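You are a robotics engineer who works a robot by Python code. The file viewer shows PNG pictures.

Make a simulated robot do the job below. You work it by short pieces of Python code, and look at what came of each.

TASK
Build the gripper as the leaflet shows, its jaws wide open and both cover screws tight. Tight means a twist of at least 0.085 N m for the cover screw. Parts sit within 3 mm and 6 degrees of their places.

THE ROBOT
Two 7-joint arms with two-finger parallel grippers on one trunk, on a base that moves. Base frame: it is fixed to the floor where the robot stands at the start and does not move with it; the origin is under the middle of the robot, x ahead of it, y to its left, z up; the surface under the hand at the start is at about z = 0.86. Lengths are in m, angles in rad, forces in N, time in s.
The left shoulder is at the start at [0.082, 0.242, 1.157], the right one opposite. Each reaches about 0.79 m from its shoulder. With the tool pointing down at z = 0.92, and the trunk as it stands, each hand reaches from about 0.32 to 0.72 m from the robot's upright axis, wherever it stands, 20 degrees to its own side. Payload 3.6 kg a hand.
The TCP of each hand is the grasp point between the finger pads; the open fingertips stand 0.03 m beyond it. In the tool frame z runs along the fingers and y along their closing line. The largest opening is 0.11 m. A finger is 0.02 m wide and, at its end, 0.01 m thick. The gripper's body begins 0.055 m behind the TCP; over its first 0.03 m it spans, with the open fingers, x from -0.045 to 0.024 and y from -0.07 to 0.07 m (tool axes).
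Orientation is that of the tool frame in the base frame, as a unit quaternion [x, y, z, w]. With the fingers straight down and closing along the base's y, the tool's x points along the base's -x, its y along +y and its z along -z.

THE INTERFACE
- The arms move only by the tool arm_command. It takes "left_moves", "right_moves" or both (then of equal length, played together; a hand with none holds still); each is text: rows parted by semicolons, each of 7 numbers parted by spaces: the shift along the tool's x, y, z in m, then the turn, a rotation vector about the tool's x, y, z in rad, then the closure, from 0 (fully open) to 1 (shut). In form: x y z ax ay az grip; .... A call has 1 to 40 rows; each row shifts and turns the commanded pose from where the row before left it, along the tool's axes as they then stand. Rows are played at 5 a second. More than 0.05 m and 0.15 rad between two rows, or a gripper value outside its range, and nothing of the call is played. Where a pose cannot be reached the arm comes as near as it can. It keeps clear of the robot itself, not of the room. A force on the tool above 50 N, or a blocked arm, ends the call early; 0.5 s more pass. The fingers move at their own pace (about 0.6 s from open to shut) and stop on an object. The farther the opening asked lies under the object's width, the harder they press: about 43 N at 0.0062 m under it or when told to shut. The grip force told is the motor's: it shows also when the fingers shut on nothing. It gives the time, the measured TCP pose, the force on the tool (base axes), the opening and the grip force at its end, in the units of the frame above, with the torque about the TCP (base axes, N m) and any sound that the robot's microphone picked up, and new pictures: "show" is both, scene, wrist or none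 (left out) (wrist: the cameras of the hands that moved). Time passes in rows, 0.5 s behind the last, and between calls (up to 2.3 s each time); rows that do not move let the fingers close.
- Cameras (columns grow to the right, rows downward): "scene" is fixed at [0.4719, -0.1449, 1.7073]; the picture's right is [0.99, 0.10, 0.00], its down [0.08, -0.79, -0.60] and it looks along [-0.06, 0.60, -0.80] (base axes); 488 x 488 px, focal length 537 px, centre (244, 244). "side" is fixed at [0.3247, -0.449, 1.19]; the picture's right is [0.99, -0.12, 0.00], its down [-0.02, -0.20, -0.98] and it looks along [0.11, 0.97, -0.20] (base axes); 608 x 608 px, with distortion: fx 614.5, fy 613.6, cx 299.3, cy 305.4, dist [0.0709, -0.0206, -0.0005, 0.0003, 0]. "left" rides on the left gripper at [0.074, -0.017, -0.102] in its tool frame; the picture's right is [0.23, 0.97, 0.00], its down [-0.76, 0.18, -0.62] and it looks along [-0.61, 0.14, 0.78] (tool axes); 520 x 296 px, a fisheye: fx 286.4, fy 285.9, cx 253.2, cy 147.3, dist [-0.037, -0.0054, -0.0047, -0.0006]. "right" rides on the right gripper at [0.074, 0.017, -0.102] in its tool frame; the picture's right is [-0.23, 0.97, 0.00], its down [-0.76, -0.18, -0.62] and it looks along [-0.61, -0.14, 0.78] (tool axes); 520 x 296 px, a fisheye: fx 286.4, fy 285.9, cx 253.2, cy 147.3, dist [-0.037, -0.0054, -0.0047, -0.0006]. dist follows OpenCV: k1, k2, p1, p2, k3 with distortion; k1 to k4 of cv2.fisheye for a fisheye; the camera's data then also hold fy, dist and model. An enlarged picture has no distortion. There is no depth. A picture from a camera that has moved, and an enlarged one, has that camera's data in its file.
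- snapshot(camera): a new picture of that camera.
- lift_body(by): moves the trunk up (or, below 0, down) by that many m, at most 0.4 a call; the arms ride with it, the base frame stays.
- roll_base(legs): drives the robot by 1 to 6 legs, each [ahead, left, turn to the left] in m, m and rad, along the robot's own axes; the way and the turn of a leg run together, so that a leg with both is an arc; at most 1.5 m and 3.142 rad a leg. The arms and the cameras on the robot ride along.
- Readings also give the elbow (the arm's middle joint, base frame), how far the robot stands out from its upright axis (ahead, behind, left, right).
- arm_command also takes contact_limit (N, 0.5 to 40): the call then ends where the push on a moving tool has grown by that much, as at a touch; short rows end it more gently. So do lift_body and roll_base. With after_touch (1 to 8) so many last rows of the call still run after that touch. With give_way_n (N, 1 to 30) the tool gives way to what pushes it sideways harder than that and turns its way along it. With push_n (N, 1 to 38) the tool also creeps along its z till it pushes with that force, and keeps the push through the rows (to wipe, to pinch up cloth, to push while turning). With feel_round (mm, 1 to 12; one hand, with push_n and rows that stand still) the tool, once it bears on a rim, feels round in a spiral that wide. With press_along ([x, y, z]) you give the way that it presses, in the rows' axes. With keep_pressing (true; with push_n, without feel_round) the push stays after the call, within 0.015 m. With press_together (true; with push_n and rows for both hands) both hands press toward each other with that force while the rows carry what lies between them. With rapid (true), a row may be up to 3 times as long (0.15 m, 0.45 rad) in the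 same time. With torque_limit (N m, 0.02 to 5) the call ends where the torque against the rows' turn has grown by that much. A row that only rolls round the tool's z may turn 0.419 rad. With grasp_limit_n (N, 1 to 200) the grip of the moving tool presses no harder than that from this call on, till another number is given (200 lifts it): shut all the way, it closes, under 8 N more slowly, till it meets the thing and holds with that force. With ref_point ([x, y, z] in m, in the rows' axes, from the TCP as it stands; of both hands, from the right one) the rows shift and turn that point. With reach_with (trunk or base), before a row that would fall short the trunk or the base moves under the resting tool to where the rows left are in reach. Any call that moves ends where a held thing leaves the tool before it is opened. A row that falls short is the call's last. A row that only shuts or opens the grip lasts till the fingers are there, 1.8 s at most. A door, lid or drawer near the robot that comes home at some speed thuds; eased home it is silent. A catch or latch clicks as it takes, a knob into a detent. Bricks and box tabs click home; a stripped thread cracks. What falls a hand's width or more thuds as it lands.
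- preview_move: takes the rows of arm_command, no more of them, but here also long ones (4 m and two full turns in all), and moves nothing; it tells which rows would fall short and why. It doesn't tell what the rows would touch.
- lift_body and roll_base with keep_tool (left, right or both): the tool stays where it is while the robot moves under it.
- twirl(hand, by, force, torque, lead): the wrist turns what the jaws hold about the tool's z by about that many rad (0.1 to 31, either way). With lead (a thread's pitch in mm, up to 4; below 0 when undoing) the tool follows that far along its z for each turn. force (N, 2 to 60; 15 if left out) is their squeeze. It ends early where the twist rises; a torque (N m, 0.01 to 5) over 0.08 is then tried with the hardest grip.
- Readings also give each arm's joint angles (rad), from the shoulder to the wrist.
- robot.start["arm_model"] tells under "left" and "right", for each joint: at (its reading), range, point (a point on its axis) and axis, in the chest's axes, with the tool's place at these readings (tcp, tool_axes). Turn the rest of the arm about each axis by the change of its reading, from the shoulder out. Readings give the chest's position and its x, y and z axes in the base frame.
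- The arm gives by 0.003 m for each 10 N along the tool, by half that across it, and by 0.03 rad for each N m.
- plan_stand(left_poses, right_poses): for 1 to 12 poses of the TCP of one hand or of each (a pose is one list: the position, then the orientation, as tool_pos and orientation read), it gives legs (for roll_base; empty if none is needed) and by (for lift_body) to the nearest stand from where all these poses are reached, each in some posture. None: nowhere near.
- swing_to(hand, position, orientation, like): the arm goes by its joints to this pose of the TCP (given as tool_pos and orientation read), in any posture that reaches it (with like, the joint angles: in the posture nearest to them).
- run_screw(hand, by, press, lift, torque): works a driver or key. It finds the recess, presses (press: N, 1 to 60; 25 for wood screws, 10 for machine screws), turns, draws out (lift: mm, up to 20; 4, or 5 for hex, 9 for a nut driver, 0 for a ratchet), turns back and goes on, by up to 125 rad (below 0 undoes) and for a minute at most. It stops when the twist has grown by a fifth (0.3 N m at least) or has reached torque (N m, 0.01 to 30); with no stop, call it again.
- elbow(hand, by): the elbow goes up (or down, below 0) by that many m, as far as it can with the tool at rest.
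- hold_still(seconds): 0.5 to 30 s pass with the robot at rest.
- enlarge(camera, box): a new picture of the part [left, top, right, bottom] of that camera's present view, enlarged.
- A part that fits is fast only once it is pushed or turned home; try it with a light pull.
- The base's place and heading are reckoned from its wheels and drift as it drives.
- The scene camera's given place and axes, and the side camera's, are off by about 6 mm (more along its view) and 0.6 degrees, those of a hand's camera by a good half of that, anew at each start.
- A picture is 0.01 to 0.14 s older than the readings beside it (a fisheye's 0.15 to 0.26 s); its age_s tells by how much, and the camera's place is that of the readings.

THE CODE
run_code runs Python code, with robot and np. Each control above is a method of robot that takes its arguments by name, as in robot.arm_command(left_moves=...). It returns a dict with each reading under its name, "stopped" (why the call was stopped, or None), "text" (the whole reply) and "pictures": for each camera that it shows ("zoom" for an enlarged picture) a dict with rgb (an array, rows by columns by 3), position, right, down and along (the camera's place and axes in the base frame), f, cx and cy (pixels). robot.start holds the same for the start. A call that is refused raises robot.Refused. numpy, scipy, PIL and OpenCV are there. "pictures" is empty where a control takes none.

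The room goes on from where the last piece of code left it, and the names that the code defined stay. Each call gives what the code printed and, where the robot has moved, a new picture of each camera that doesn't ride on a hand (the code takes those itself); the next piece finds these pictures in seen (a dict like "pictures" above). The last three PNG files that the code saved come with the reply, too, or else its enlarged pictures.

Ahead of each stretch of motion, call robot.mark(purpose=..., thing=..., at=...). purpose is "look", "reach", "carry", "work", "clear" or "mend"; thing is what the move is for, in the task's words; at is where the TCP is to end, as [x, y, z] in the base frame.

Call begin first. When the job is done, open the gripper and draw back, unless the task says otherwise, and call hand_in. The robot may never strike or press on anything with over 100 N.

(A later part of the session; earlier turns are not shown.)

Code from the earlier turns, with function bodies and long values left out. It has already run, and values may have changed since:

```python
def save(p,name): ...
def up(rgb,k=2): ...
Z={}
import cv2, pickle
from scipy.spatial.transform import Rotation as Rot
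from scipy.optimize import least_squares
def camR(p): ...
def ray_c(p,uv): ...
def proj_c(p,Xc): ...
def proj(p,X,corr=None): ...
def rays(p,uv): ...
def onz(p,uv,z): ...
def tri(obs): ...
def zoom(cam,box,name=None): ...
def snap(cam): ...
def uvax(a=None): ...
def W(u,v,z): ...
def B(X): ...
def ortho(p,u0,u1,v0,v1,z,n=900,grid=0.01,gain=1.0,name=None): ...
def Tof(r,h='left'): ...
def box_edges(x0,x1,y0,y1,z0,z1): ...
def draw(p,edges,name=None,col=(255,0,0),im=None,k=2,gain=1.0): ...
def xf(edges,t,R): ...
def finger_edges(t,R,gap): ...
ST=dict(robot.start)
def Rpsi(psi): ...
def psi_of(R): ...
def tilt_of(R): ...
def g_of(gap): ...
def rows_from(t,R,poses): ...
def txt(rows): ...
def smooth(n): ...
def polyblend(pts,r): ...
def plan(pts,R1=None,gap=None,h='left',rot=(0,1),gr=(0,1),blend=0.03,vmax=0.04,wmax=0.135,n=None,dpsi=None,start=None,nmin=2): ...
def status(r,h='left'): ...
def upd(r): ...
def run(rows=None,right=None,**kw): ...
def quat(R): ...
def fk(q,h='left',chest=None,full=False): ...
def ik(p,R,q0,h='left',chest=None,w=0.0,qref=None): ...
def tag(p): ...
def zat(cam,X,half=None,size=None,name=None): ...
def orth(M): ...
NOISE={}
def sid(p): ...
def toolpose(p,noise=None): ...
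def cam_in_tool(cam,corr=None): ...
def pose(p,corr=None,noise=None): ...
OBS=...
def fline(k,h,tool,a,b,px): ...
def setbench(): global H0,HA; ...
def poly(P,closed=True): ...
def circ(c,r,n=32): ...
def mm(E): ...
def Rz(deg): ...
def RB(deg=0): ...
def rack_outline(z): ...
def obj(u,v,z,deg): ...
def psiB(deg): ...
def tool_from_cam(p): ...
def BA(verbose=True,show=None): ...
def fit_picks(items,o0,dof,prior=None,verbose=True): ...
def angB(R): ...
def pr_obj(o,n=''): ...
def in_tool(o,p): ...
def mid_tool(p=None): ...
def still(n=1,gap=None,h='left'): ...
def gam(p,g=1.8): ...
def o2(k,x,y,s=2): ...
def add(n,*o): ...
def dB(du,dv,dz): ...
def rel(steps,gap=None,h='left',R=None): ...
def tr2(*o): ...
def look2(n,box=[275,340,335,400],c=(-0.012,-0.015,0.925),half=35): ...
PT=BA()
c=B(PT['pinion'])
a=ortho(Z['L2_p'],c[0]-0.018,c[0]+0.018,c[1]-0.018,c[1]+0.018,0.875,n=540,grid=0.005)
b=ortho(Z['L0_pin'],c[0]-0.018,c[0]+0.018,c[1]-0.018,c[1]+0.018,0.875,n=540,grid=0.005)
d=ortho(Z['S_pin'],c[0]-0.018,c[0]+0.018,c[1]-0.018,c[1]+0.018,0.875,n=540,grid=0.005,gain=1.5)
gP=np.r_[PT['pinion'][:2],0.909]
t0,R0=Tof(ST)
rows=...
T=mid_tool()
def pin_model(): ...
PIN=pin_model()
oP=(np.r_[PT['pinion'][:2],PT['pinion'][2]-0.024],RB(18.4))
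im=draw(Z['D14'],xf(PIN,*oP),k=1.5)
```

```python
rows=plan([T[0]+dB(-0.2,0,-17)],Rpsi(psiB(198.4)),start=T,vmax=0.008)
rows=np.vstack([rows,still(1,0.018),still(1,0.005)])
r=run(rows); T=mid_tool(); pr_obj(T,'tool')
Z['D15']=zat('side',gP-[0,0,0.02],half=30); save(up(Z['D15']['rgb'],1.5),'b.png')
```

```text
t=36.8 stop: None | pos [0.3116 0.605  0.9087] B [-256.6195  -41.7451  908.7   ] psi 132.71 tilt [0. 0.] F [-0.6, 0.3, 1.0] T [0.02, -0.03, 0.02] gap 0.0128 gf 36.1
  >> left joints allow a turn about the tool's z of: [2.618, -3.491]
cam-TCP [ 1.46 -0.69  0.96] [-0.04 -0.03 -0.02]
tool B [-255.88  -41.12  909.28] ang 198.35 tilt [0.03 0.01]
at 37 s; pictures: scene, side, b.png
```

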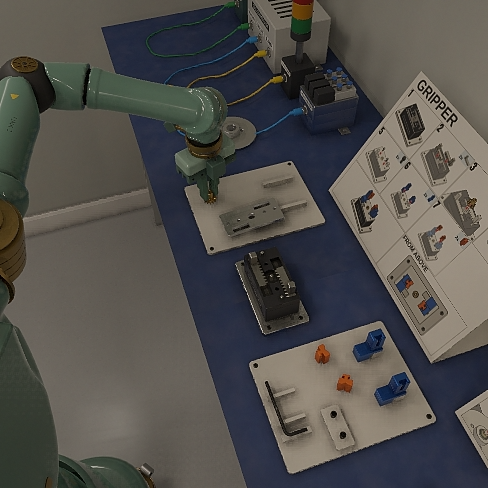

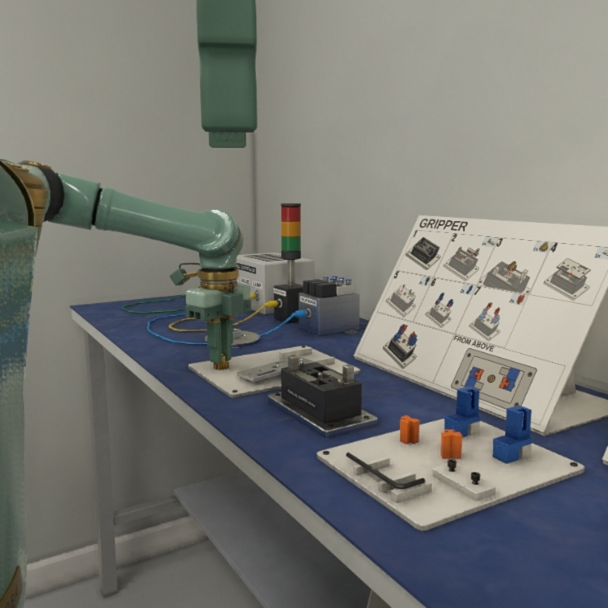

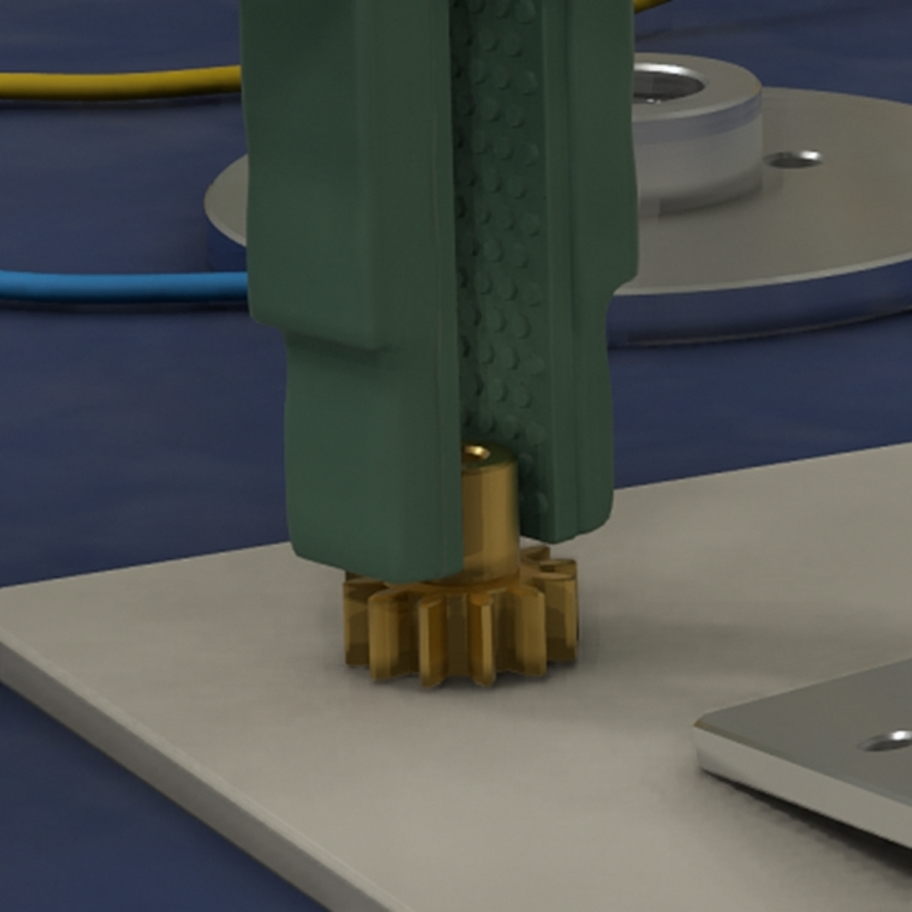

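```python
tgt=W(0,0,0.9660)
robot.mark(purpose='carry',thing='pinion',at=list(W(0,0,0.949)))
t0,R0=T
rows=plan([t0+[0,0,0.088],tgt+[0,0,0.031],tgt],Rpsi(psiB(180)),start=T,rot=(0.2,0.8),blend=[0.06,0.02],vmax=0.038)
print(len(rows),robot.preview_move(left_moves=txt(rows))['text'])
r=run(rows); T=mid_tool(); pr_obj(T,'tool'); print(ST['left_joint angles'])
Z['L16']=tag(zoom('left',[180,0,350,170])); save(up(gam(Z['L16'],1.5)),'a.png')
look2('16',box=[292,342,347,397],c=(0,0,0.925),half=28)
```

```text
14 every row is in reach
t=40.1 stop: None | pos [0.4543 0.3884 0.968 ] B [ -0.4477  -1.0649 968.    ] psi 114.49 tilt [ 0.25 -0.03] F [-0.2, 0.3, -0.6] T [0.01, -0.02, 0.01] gap 0.0128 gf 36.5
  >> left joints allow a turn about the tool's z of: [3.665, -2.967]
cam-TCP [ 1.17  0.13 -1.01] [-0.05  0.    0.14]
tool B [ -0.23  -0.4  967.4 ] ang 180.22 tilt [0.16 0.21]
[1.412, 1.251, -1.173, 1.887, 2.192, -2.065, 0.166]
at 40 s; pictures: scene, side, a.png, b.png, c.png
```

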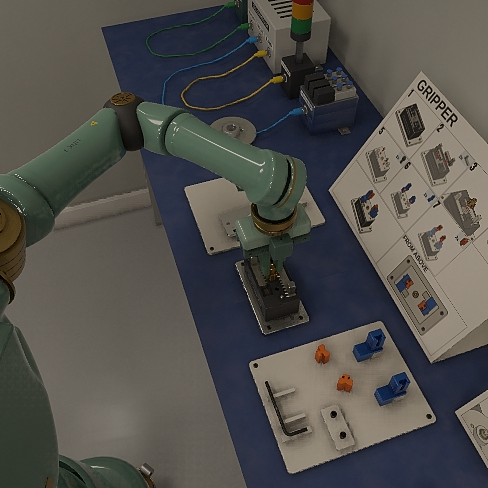

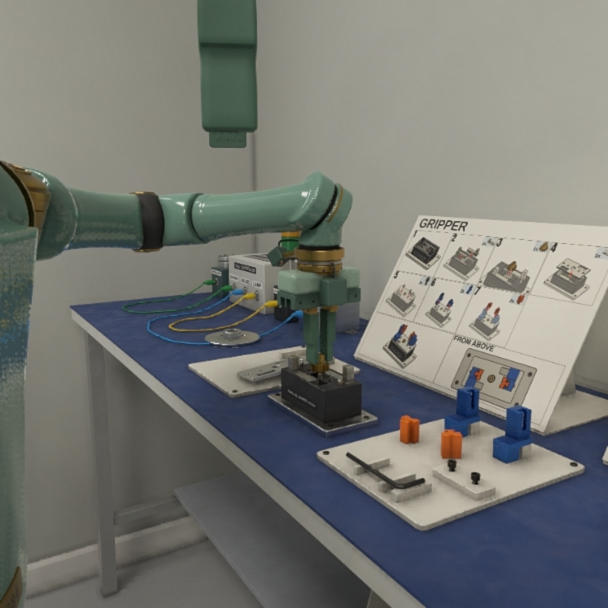

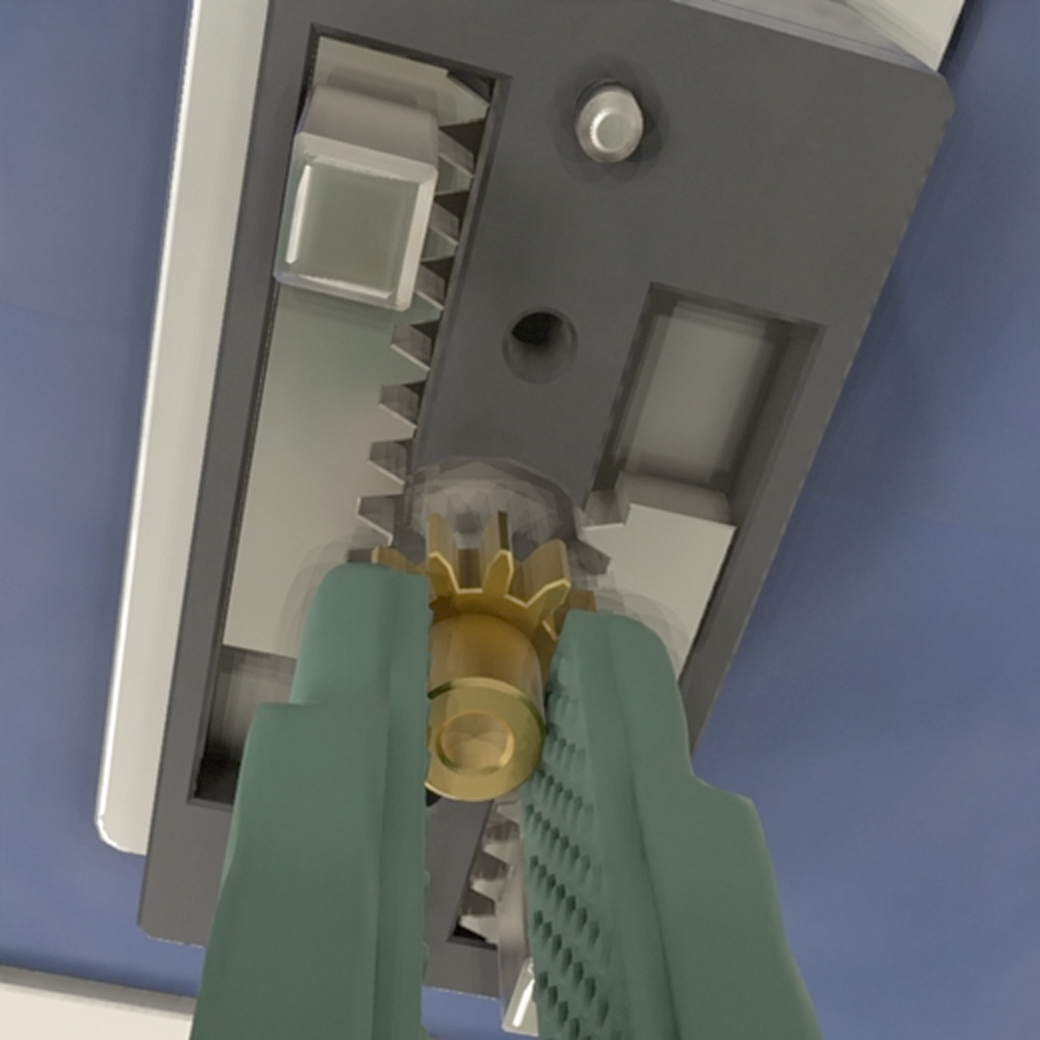

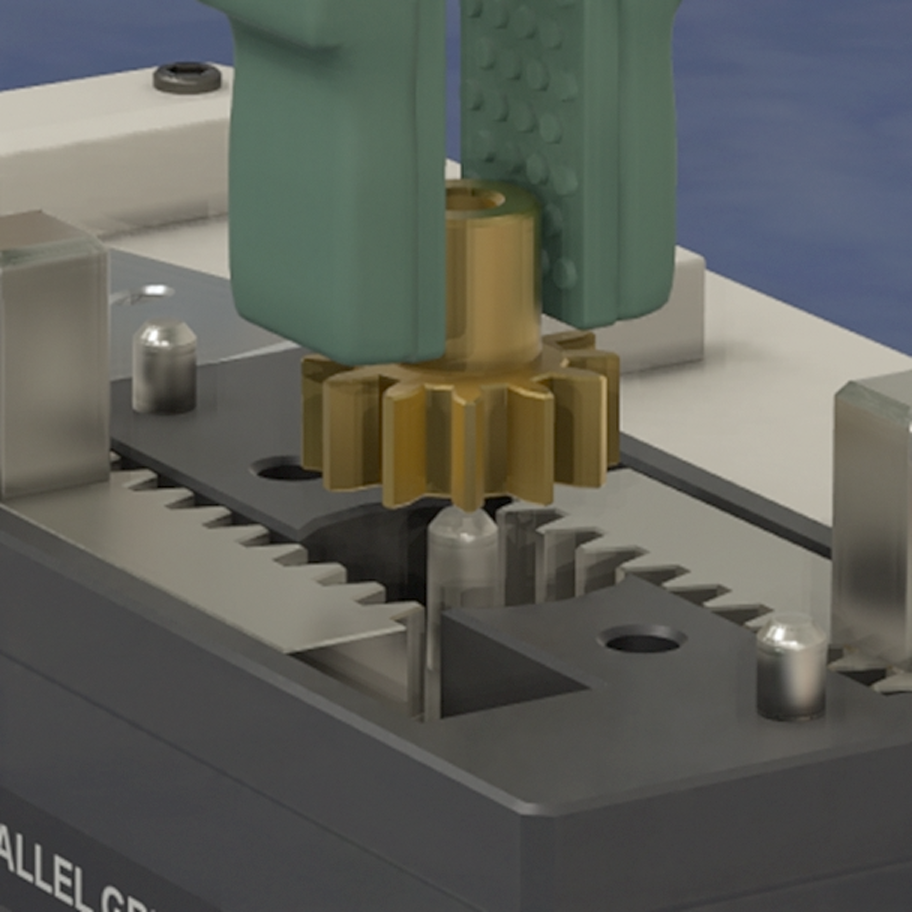

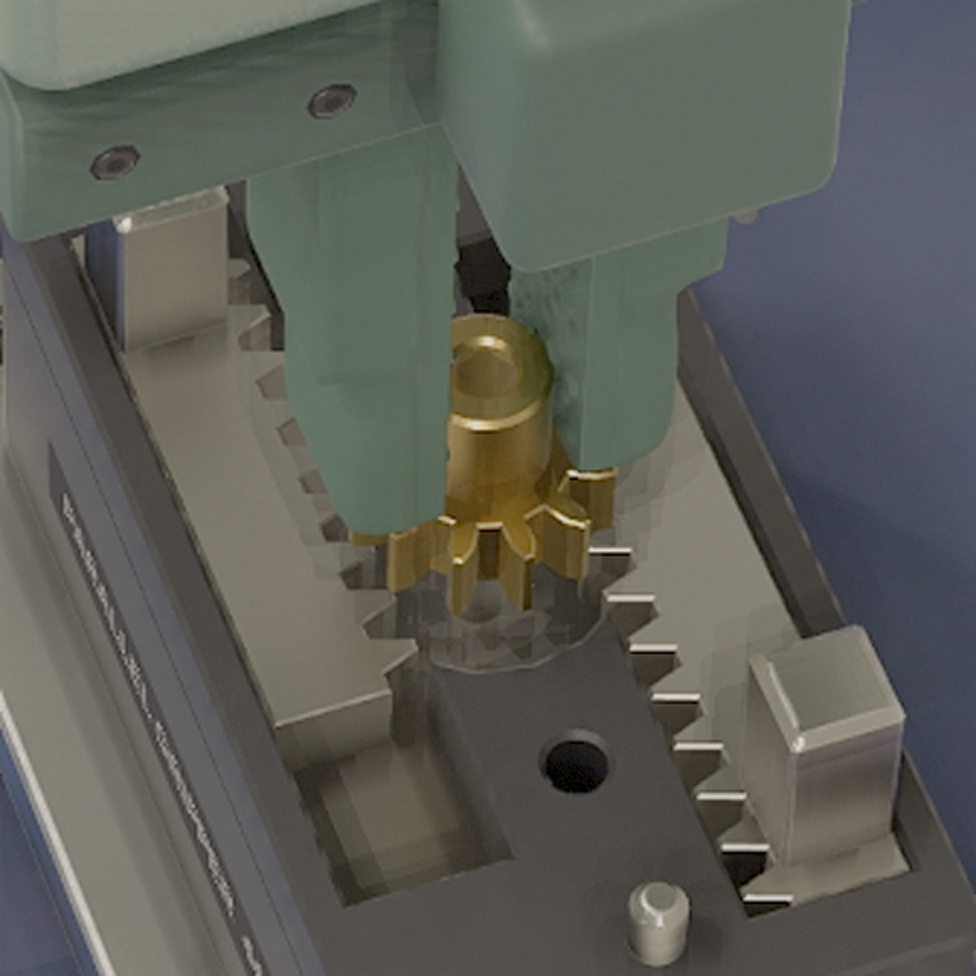

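```python
def pnp(k,picks,s=2,verbose=True):
    p=Z[k]; key=sid(p); t,R=p['tool']; t2,R2=tool_from_cam(p); alt=np.r_[t2-t,Rot.from_matrix(R2@R.T).as_rotvec()]
    X=np.array([PT[n] if isinstance(n,str) else n for n,_,_ in picks]); q=(np.array([[a,b] for _,a,b in picks])+.5)/s-.5
    def f(x):
        Rc,tc=pose(p,None,{key:x}); e=(proj_c(p,(X-tc)@Rc)-q).ravel()
        return np.r_[e,(x-alt/2)[:3]/0.002,(x-alt/2)[3:]/0.0015]
    so=least_squares(f,alt/2,x_scale=1e-3,loss='soft_l1',f_scale=1.5); NOISE[key]=so.x
    if verbose: print('pnp res',so.fun[:-6].round(1),'true-TCP',(so.x[:3]*1e3).round(2),np.degrees(so.x[3:]).round(2))
    return toolpose(p)
T=pnp('L16',[('dowelL',608,131),('holeL',540,346),('chF_LF',310,21),('chF_LB',513,76),('chB_LF',650,281),('chB_LB',828,323),('chF_RF',188,804),('chB_RF',447,941)])
pr_obj(T,'tool')
X,e=tr2(o2('L16',476,741),o2('D16',464,200,1.5),o2('S16',486,366)); print('hub',X,e)
zt=X[2]/1000-0.014
for k,q,s in [('L16',(506,552),2),('L16',(433,555),2),('L16',(568,583),2),('S16',(457,562),2),('S16',(527,558),2),('S16',(586,526),2),('D16',(468,402),1.5),('D16',(549,394),1.5),('D16',(388,394),1.5)]:
    d=B(onz(Z[k],o2('',*q,s)[1:],zt))*1e3-X; print(k,d[:2].round(2),np.hypot(*d[:2]).round(2),(np.degrees(np.arctan2(d[1],d[0]))+15)%30-15)
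```

```text
pnp res [ 0.7 -0.7 -0.2 -0.2  0.3  0.5  0.1 -1.1  1.1  0.7 -1.9  2.4 -1.7 -0.   0.3 -0.9] true-TCP [ 0.88  0.23 -2.22] [-0.02  0.   -0.01]
tool B [ -0.3   -0.17 965.78] ang 180.13 tilt [0.15 0.21]
hub [  0.28  -0.24 947.11] [0.08 0.18 0.12]
L16 [-13.51  -0.01] 13.51 0.060803524282420085
L16 [-11.58  -6.95] 13.5 0.9808643436201407
L16 [-11.7    6.87] 13.57 -0.41345519125096075
S16 [12.22 -7.29] 14.23 -0.8128665604715515
S16 [14.04 -0.56] 14.05 -2.2891614290062137
S16 [12.36  6.34] 13.89 -2.864417260704755
D16 [11.33 -6.75] 13.19 -0.7832622452018825
D16 [13.07  0.37] 13.08 1.6019406968101997
D16 [  5.75 -11.27] 12.65 -2.95493423368611
at 40 s; pictures: none, as the robot has not moved
```

```python
r=run(rel([(0,0.1,-2.5)]+[(0,0,-2.5)]*6+[(0,0,-1.5)]),contact_limit=7)
look2('17',box=[292,342,347,397],c=(0,0,0.925),half=28)
Z['L17']=tag(zoom('left',[180,0,350,170])); save(up(gam(Z['L17'],1.5)),'a.png')
```

```text
t=41.9 stop: None | pos [0.4554 0.39   0.949 ] B [ -1.4517   0.597  949.    ] psi 114.59 tilt [0.48 0.1 ] F [3.0, 0.9, 1.3] T [0.0, -0.06, 0.02] gap 0.0128 gf 36.2
  >> left joints allow a turn about the tool's z of: [3.491, -2.967]
at 42 s; pictures: scene, side, b.png, c.png, a.png
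```

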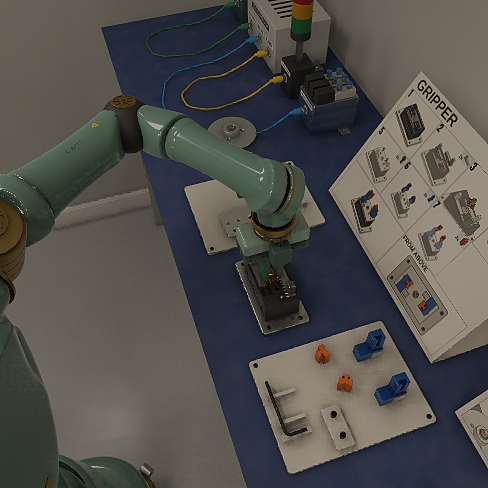

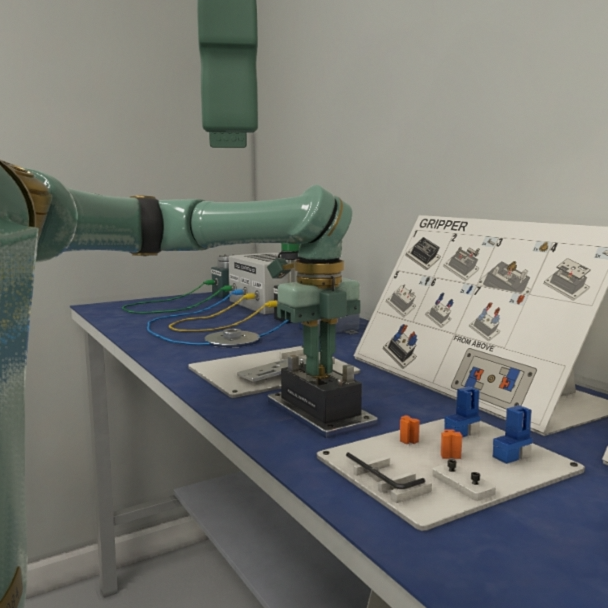

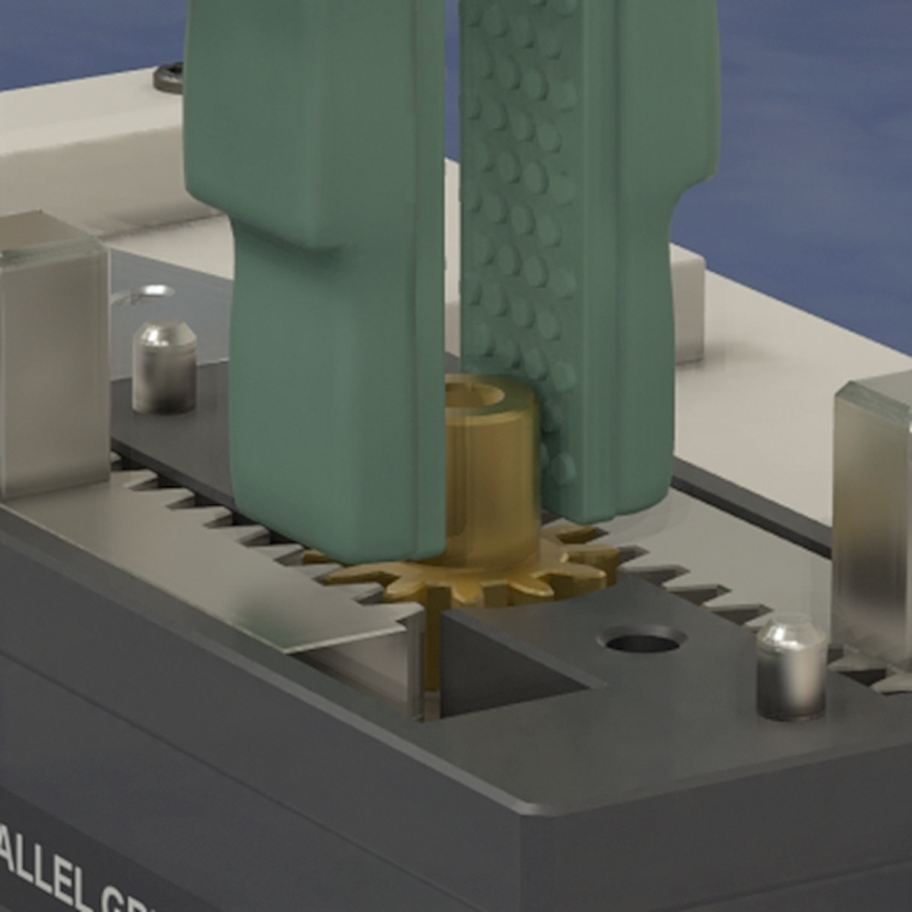

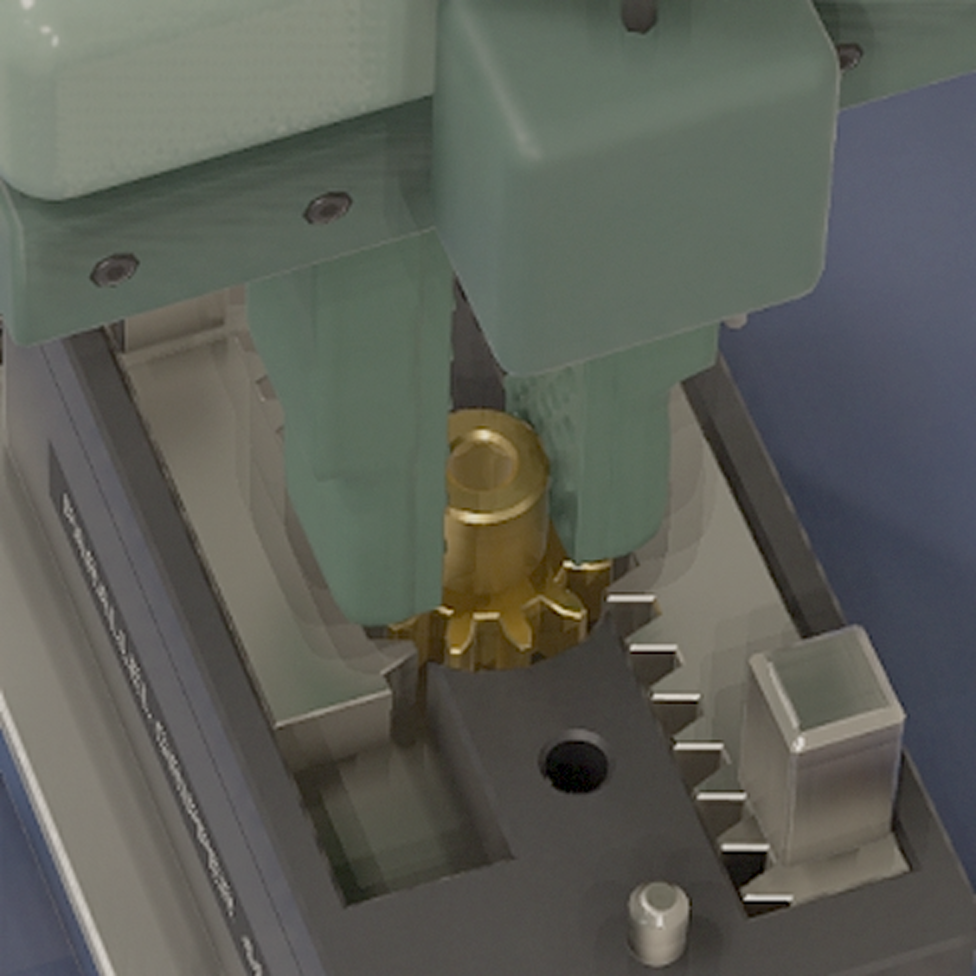

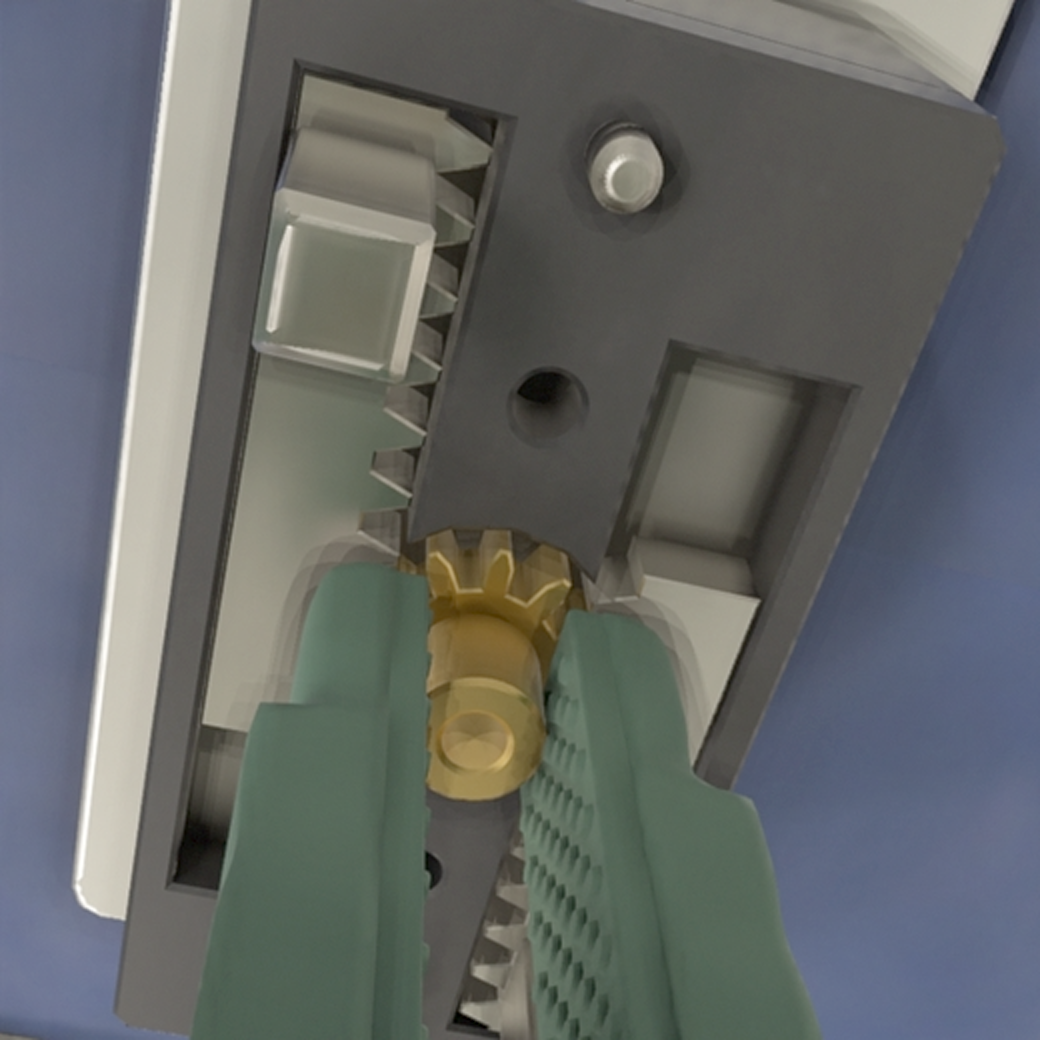

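```python
print('hub',tr2(o2('D17',463,397,1.5),o2('S17',482,462)))
for n,q in [('cov cFR',[('L_cov',64,128),('D_cov',216,376),('S_t2',184,345)]),('cov cFL',[('L_cov',353,58),('D_cov',79,323),('S_t2',135,233)])]:
    OBS[n]=q; PT[n]=tri([(Z[k],(u,v)) for k,u,v in q])[0]
OBS['slotB_fo']=[('L2_c',392,492),('L1_c',378,463),('S_t2',413,171)][:2]+[('D_cov',538,202)]; PT['slotB_fo']=tri([(Z[k],(u,v)) for k,u,v in OBS['slotB_fo']])[0]
P=np.array([PT[n] for n in ['cov1','cov2','covc','cov3','cov4','slotA_fo','slotB_no','slotB_fo','cov cFR','cov cFL']])
c=P.mean(0); n=np.linalg.svd(P-c)[2][2]; n*=np.sign(n[2]); print((P-c)@n*1e3)
x=PT['cov4']-PT['cov1']; x-=n*(x@n); x/=np.linalg.norm(x)
cc=np.mean([PT[k] for k in ['cov1','cov2','covc','cov3','cov4']],0)
oC=(cc,np.c_[x,np.cross(n,x),n]); pr_obj(oC,'cover top')
print([((PT[k]-cc)@oC[1]*1e3).round(2) for k in ['cov1','cov2','covc','cov3','cov4','slotA_fo','slotB_no','slotB_fo']])
def ortho_o(p,o,x0,x1,y0,y1,z=0,n=1200,grid=5,gain=1.3,name=None):
    s=max(x1-x0,y1-y0)/n; nu=int((x1-x0)/s); nv=int((y1-y0)/s)
    uu,vv=np.meshgrid(x0+s*np.arange(nu),y1-s*np.arange(nv))
    X=o[0]+np.c_[uu.ravel(),vv.ravel(),np.full(uu.size,z)]/1000@o[1].T; q=proj(p,X).astype(np.float32)
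    im=cv2.remap(p['rgb'],q[:,0].reshape(nv,nu),q[:,1].reshape(nv,nu),cv2.INTER_CUBIC); im=(255*(im/255.)**(1/gain)).astype(np.uint8); ov=im.copy()
    for g in np.arange(np.ceil(x0/grid),x1/grid):
        x=int(round((g*grid-x0)/s)); cv2.line(ov,(x,0),(x,nv),(0,255,255),1); cv2.putText(im,'%g'%round(g*grid),(x+2,12),0,0.4,(255,255,0),1)
    for g in np.arange(np.ceil(y0/grid),y1/grid):
        y=int(round((y1-g*grid)/s)); cv2.line(ov,(0,y),(nu,y),(0,255,255),1); cv2.putText(im,'%g'%round(g*grid),(2,y-2),0,0.4,(255,255,0),1)
    im=cv2.addWeighted(im,0.75,ov,0.25,0)
    if name: save(im,name)
    return im
ortho_o(Z['L2_c'],oC,-45,65,-38,38,n=1320,name='a.png')
ortho(Z['L16'],-0.056,-0.026,-0.034,-0.004,0.9152,n=900,grid=0.002,gain=1.5,name='b.png');
```

```text
hub (array([ -0.34,   0.15, 929.3 ]), array([0.11, 0.11]))
[ 0.1159  0.1339  0.0132 -0.0225  0.0108  0.0312 -0.1784  0.0561 -0.1465 -0.0139]
cover top B [-173.12   22.58  879.54] ang 90.51 tilt [-5.72 -5.01]
[array([-50.04,   0.1 ,   0.07]), array([-28.11,  -0.01,   0.08]), array([-0.1 , -0.15, -0.04]), array([28.08, -0.03, -0.07]), array([50.17,  0.1 , -0.04]), array([-11.09, -27.72,  -0.02]), array([11.38, 27.56, -0.23]), array([46.17, 28.07,  0.01])]
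at 42 s; pictures: a.png, b.png
```

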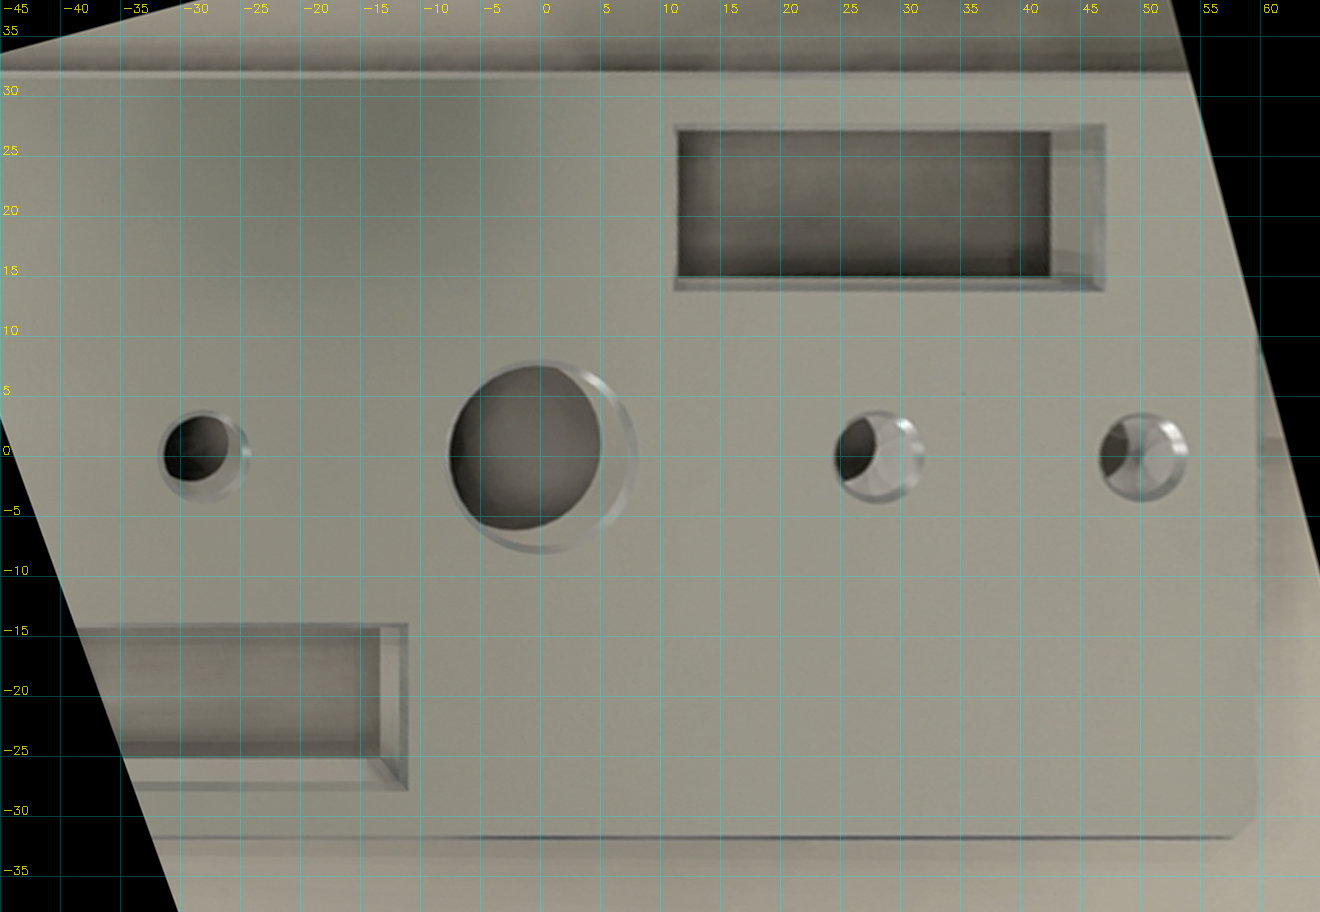

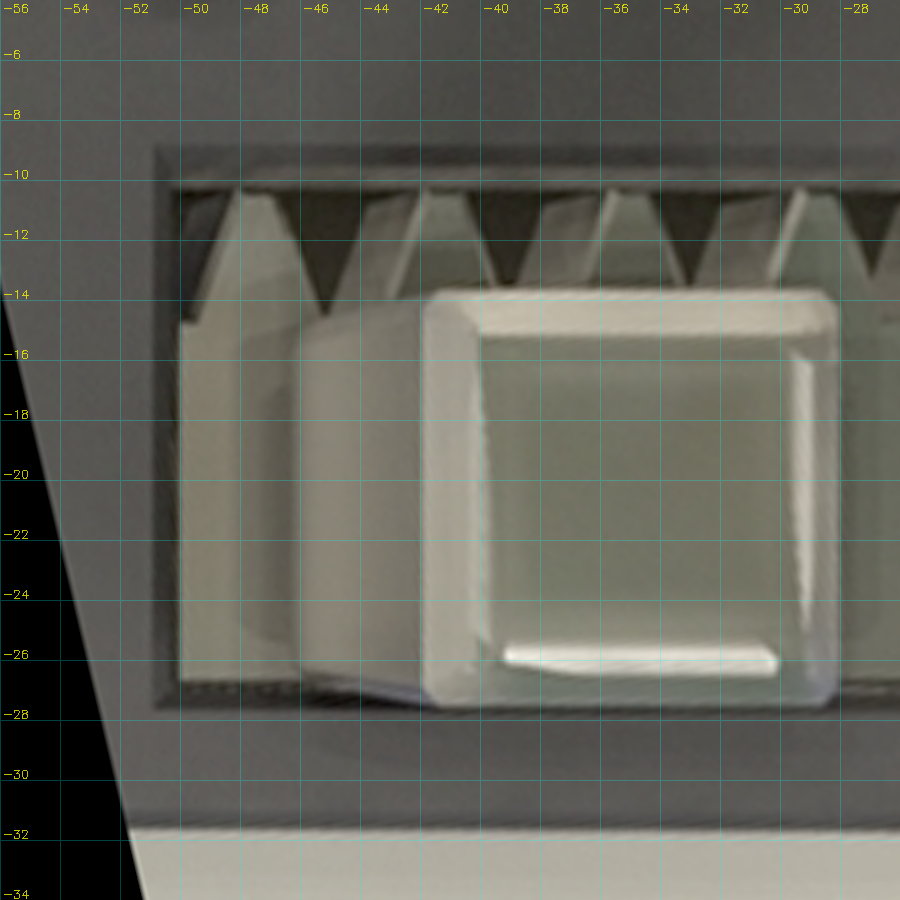

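```python
robot.mark(purpose='clear',thing='pinion',at=list(Tof(ST)[0]+[0,0,0.035]))
r=run(rel([(0,0,0,0,0.02),(0,0,0,0,0.028)]))
RC=np.c_[-oC[1][:,0],oC[1][:,1],-oC[1][:,2]]; nC=oC[1][:,2]
gC=oC[0]+nC*(0.03-0.0053)
robot.mark(purpose='reach',thing='cover',at=list(gC))
t0,R0=Tof(ST)
rows=plan([t0+[0,0,0.042],gC+nC*0.088,gC+nC*0.018],RC,gap=0.080,rot=(0.2,0.92),gr=(0.25,0.7),blend=[0.02,0.05],vmax=0.04)
print(len(rows),robot.preview_move(left_moves=txt(rows))['text'])
r=run(rows); T=mid_tool(); pr_obj(T,'tool')
Z['L18']=tag(zoom('left',[120,0,400,200])); 
COVER=mm(box_edges(-60,60,-32,32,-5,0)+circ((0,0,0),8)+sum([circ((x,0,0),3.8) for x in (-50,-28,28,50)],[])+poly([(11.1,13.8,0),(47.1,13.8,0),(47.1,27.7,0),(11.1,27.7,0)])+poly([(-11.1,-13.8,0),(-47.1,-13.8,0),(-47.1,-27.7,0),(-11.1,-27.7,0)]))
im=draw(Z['L18'],xf(COVER,*oC)); draw(Z['L18'],finger_edges(*T,ST['left_finger_gap']),'a.png',col=(0,255,255),im=im)
Z['D18']=zat('side',gC-[0,0,0.01],half=45)
im=draw(Z['D18'],xf(COVER,*oC),k=1.5); draw(Z['D18'],finger_edges(*T,ST['left_finger_gap']),'b.png',col=(0,255,255),im=im,k=1.5)
Z['S18']=zat('scene',W(0,0,0.92),half=40); save(up(gam(Z['S18'])),'c.png')
```

```text
t=42.9 stop: None | pos [0.4539 0.3887 0.9465] B [ -0.886   -1.3056 946.5   ] psi 114.08 tilt [-0.06 -0.1 ] F [-0.4, -0.5, 0.1] T [-0.03, -0.01, 0.0] gap 0.0279 gf 0.2
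  >> left joints allow a turn about the tool's z of: [3.491, -2.967]
21 every row is in reach
t=47.6 stop: None | pos [0.401  0.5579 0.9235] B [-176.8441   20.2764  923.5   ] psi 204.90 tilt [ 7.01 -3.15] F [-0.5, 0.6, -0.2] T [-0.01, 0.0, 0.04] gap 0.08 gf 0.0
  >> left joints allow a turn about the tool's z of: [3.84, -2.094]
cam-TCP [-1.26  0.06 -0.26] [-0.03  0.12  0.03]
tool B [-177.19   19.6   923.35] ang 270.56 tilt [5.74 5.01]
at 48 s; pictures: scene, side, a.png, b.png, c.png
```

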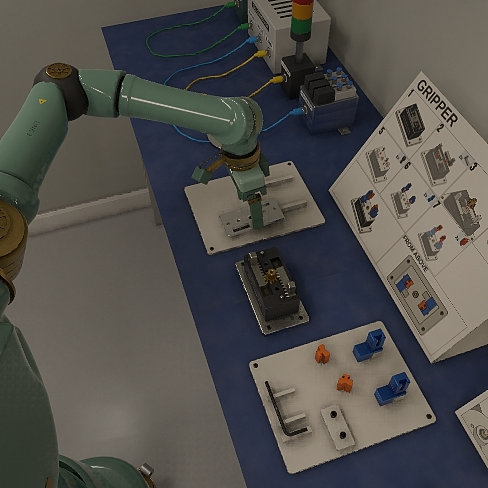

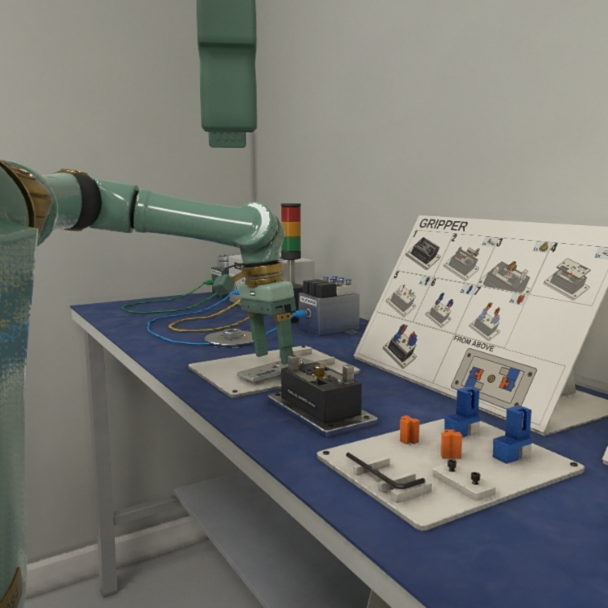

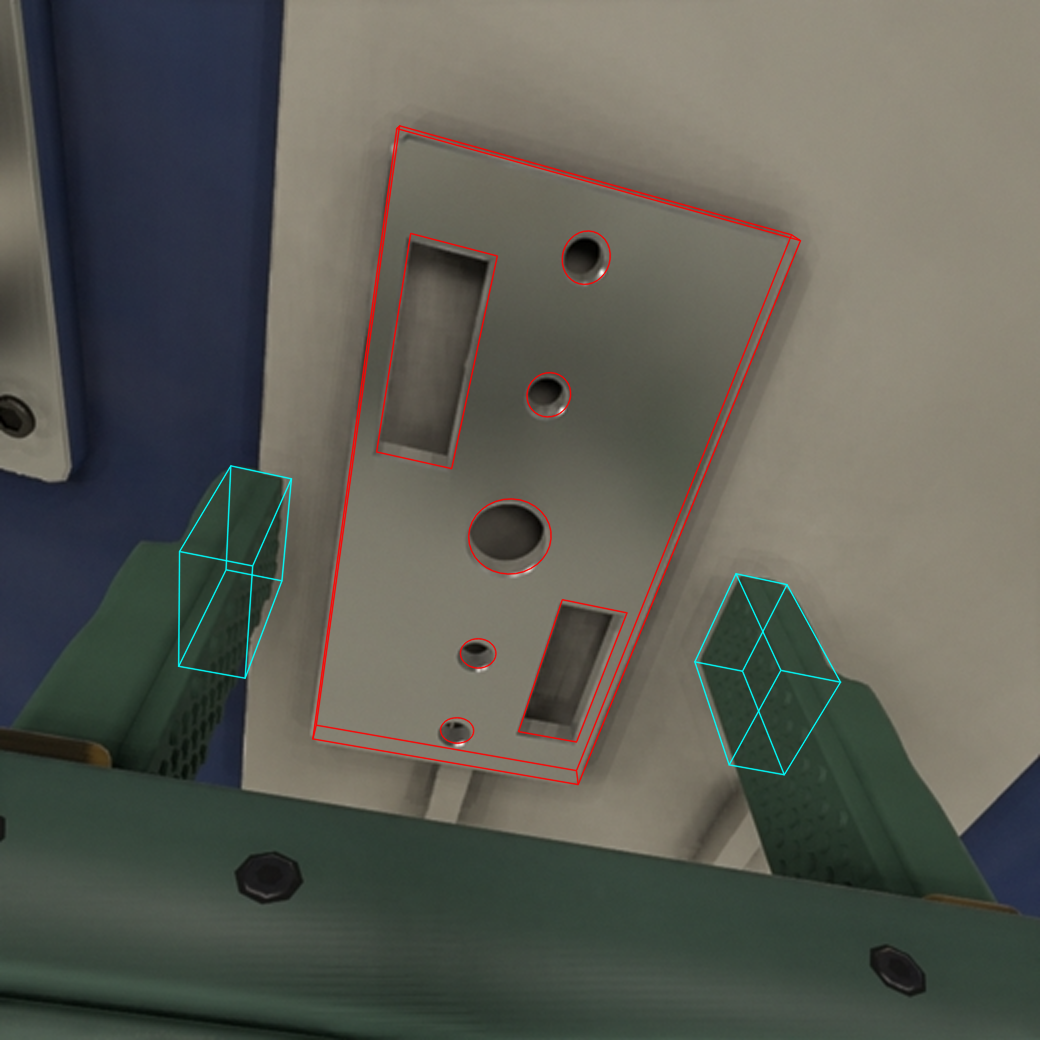

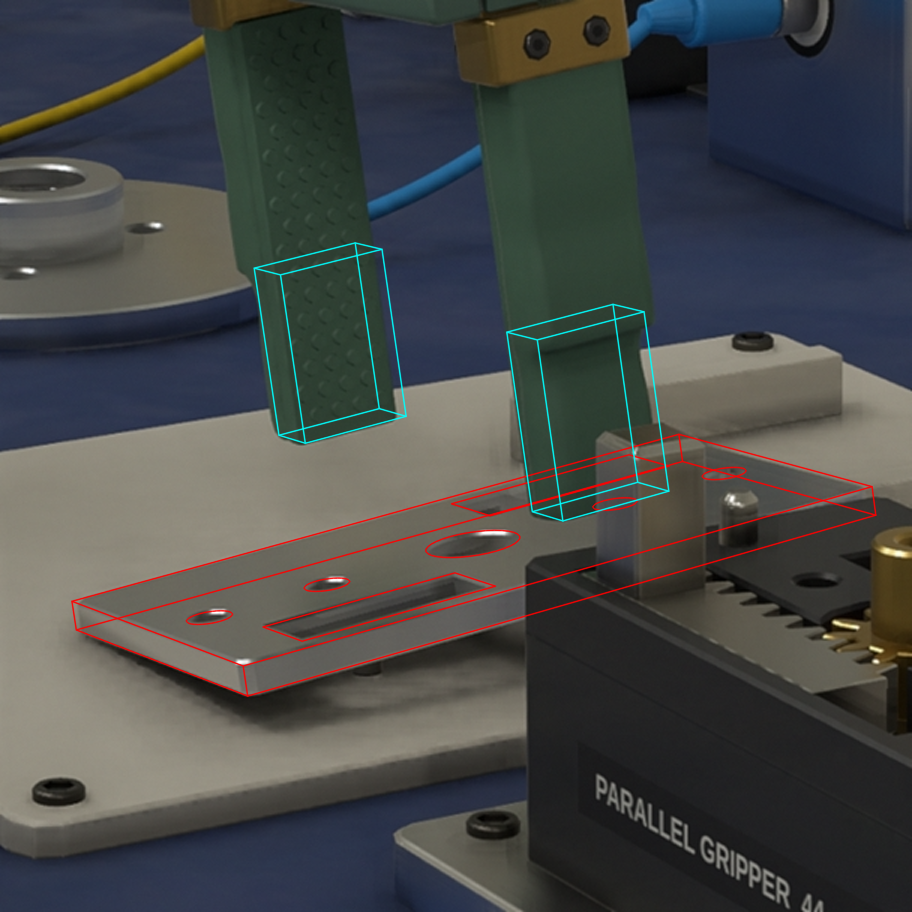

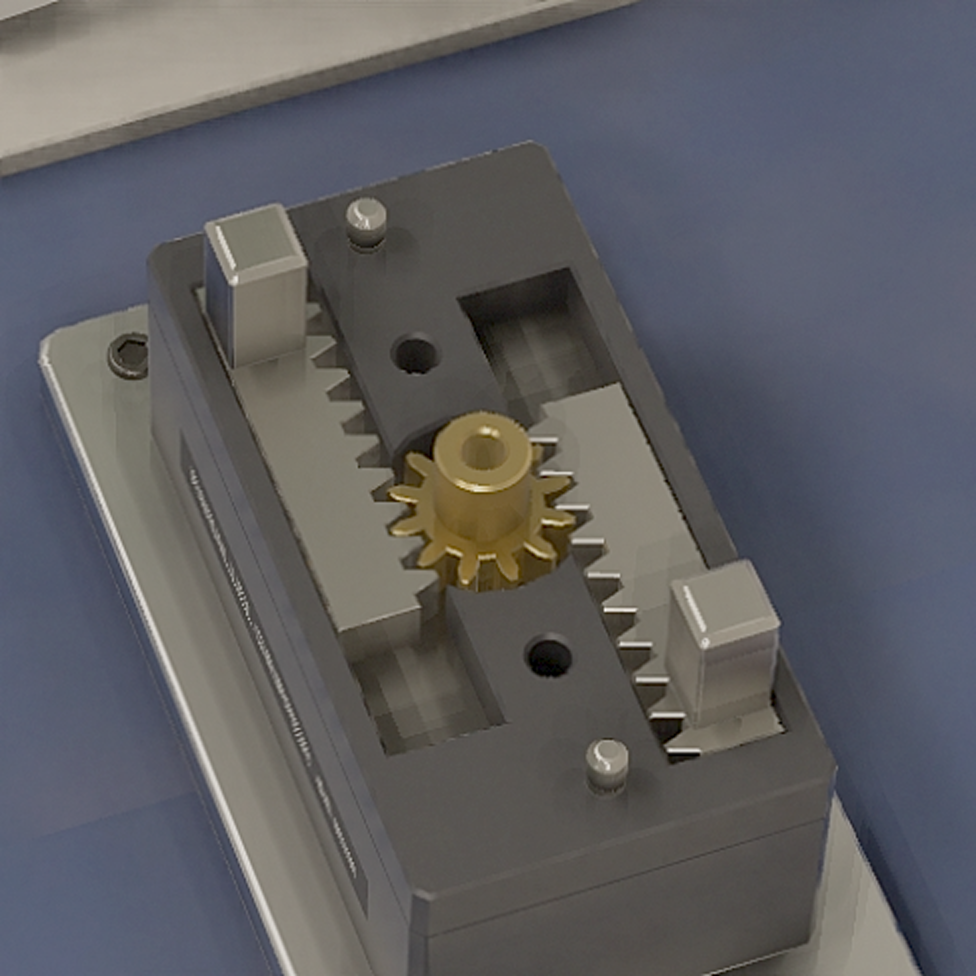

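```python
T=pnp('L18',[('cov1',586,259),('cov2',547,397),('covc',508,539),('cov3',476,656),('cov4',455,734),('slotA_fo',375,454),('slotB_no',626,615),('pl_BL',11,417)])
r=run(plan([gC],RC,start=T,gap=0.074,vmax=0.006),contact_limit=6); T=mid_tool()
Z['L19']=tag(zoom('left',[120,0,400,200]))
im=draw(Z['L19'],xf(COVER,*oC)); draw(Z['L19'],finger_edges(*T,ST['left_finger_gap']),'a.png',col=(0,255,255),im=im)
Z['D19']=zat('side',gC-[0,0,0.02],half=33)
im=draw(Z['D19'],xf(COVER,*oC),k=1.5); draw(Z['D19'],finger_edges(*T,ST['left_finger_gap']),'b.png',col=(0,255,255),im=im,k=1.5)
print((T[0]-gC)@RC*1e3)
```

```text
pnp res [-0.1  0.1  0.3 -0.3 -0.1 -0.   0.3 -0.   0.5 -0.2 -0.3 -0.1 -0.5  0.3  0.   0.2] true-TCP [-0.78  0.11 -1.2 ] [-0.01  0.06  0.02]
t=49.1 stop: None | pos [0.4001 0.5568 0.9044] B [-176.2131   19.0028  904.4   ] psi 205.16 tilt [ 7.15 -3.22] F [-0.3, -0.3, -0.7] T [-0.02, -0.02, 0.01] gap 0.0741 gf 0.1
  >> left joints allow a turn about the tool's z of: [3.84, -2.094]
cam-TCP [ 2.32 -0.67 -0.55] [ 0.12 -0.12 -0.14]
[ 0.3174 -0.3187 -0.0426]
at 49 s; pictures: scene, side, a.png, b.png
```

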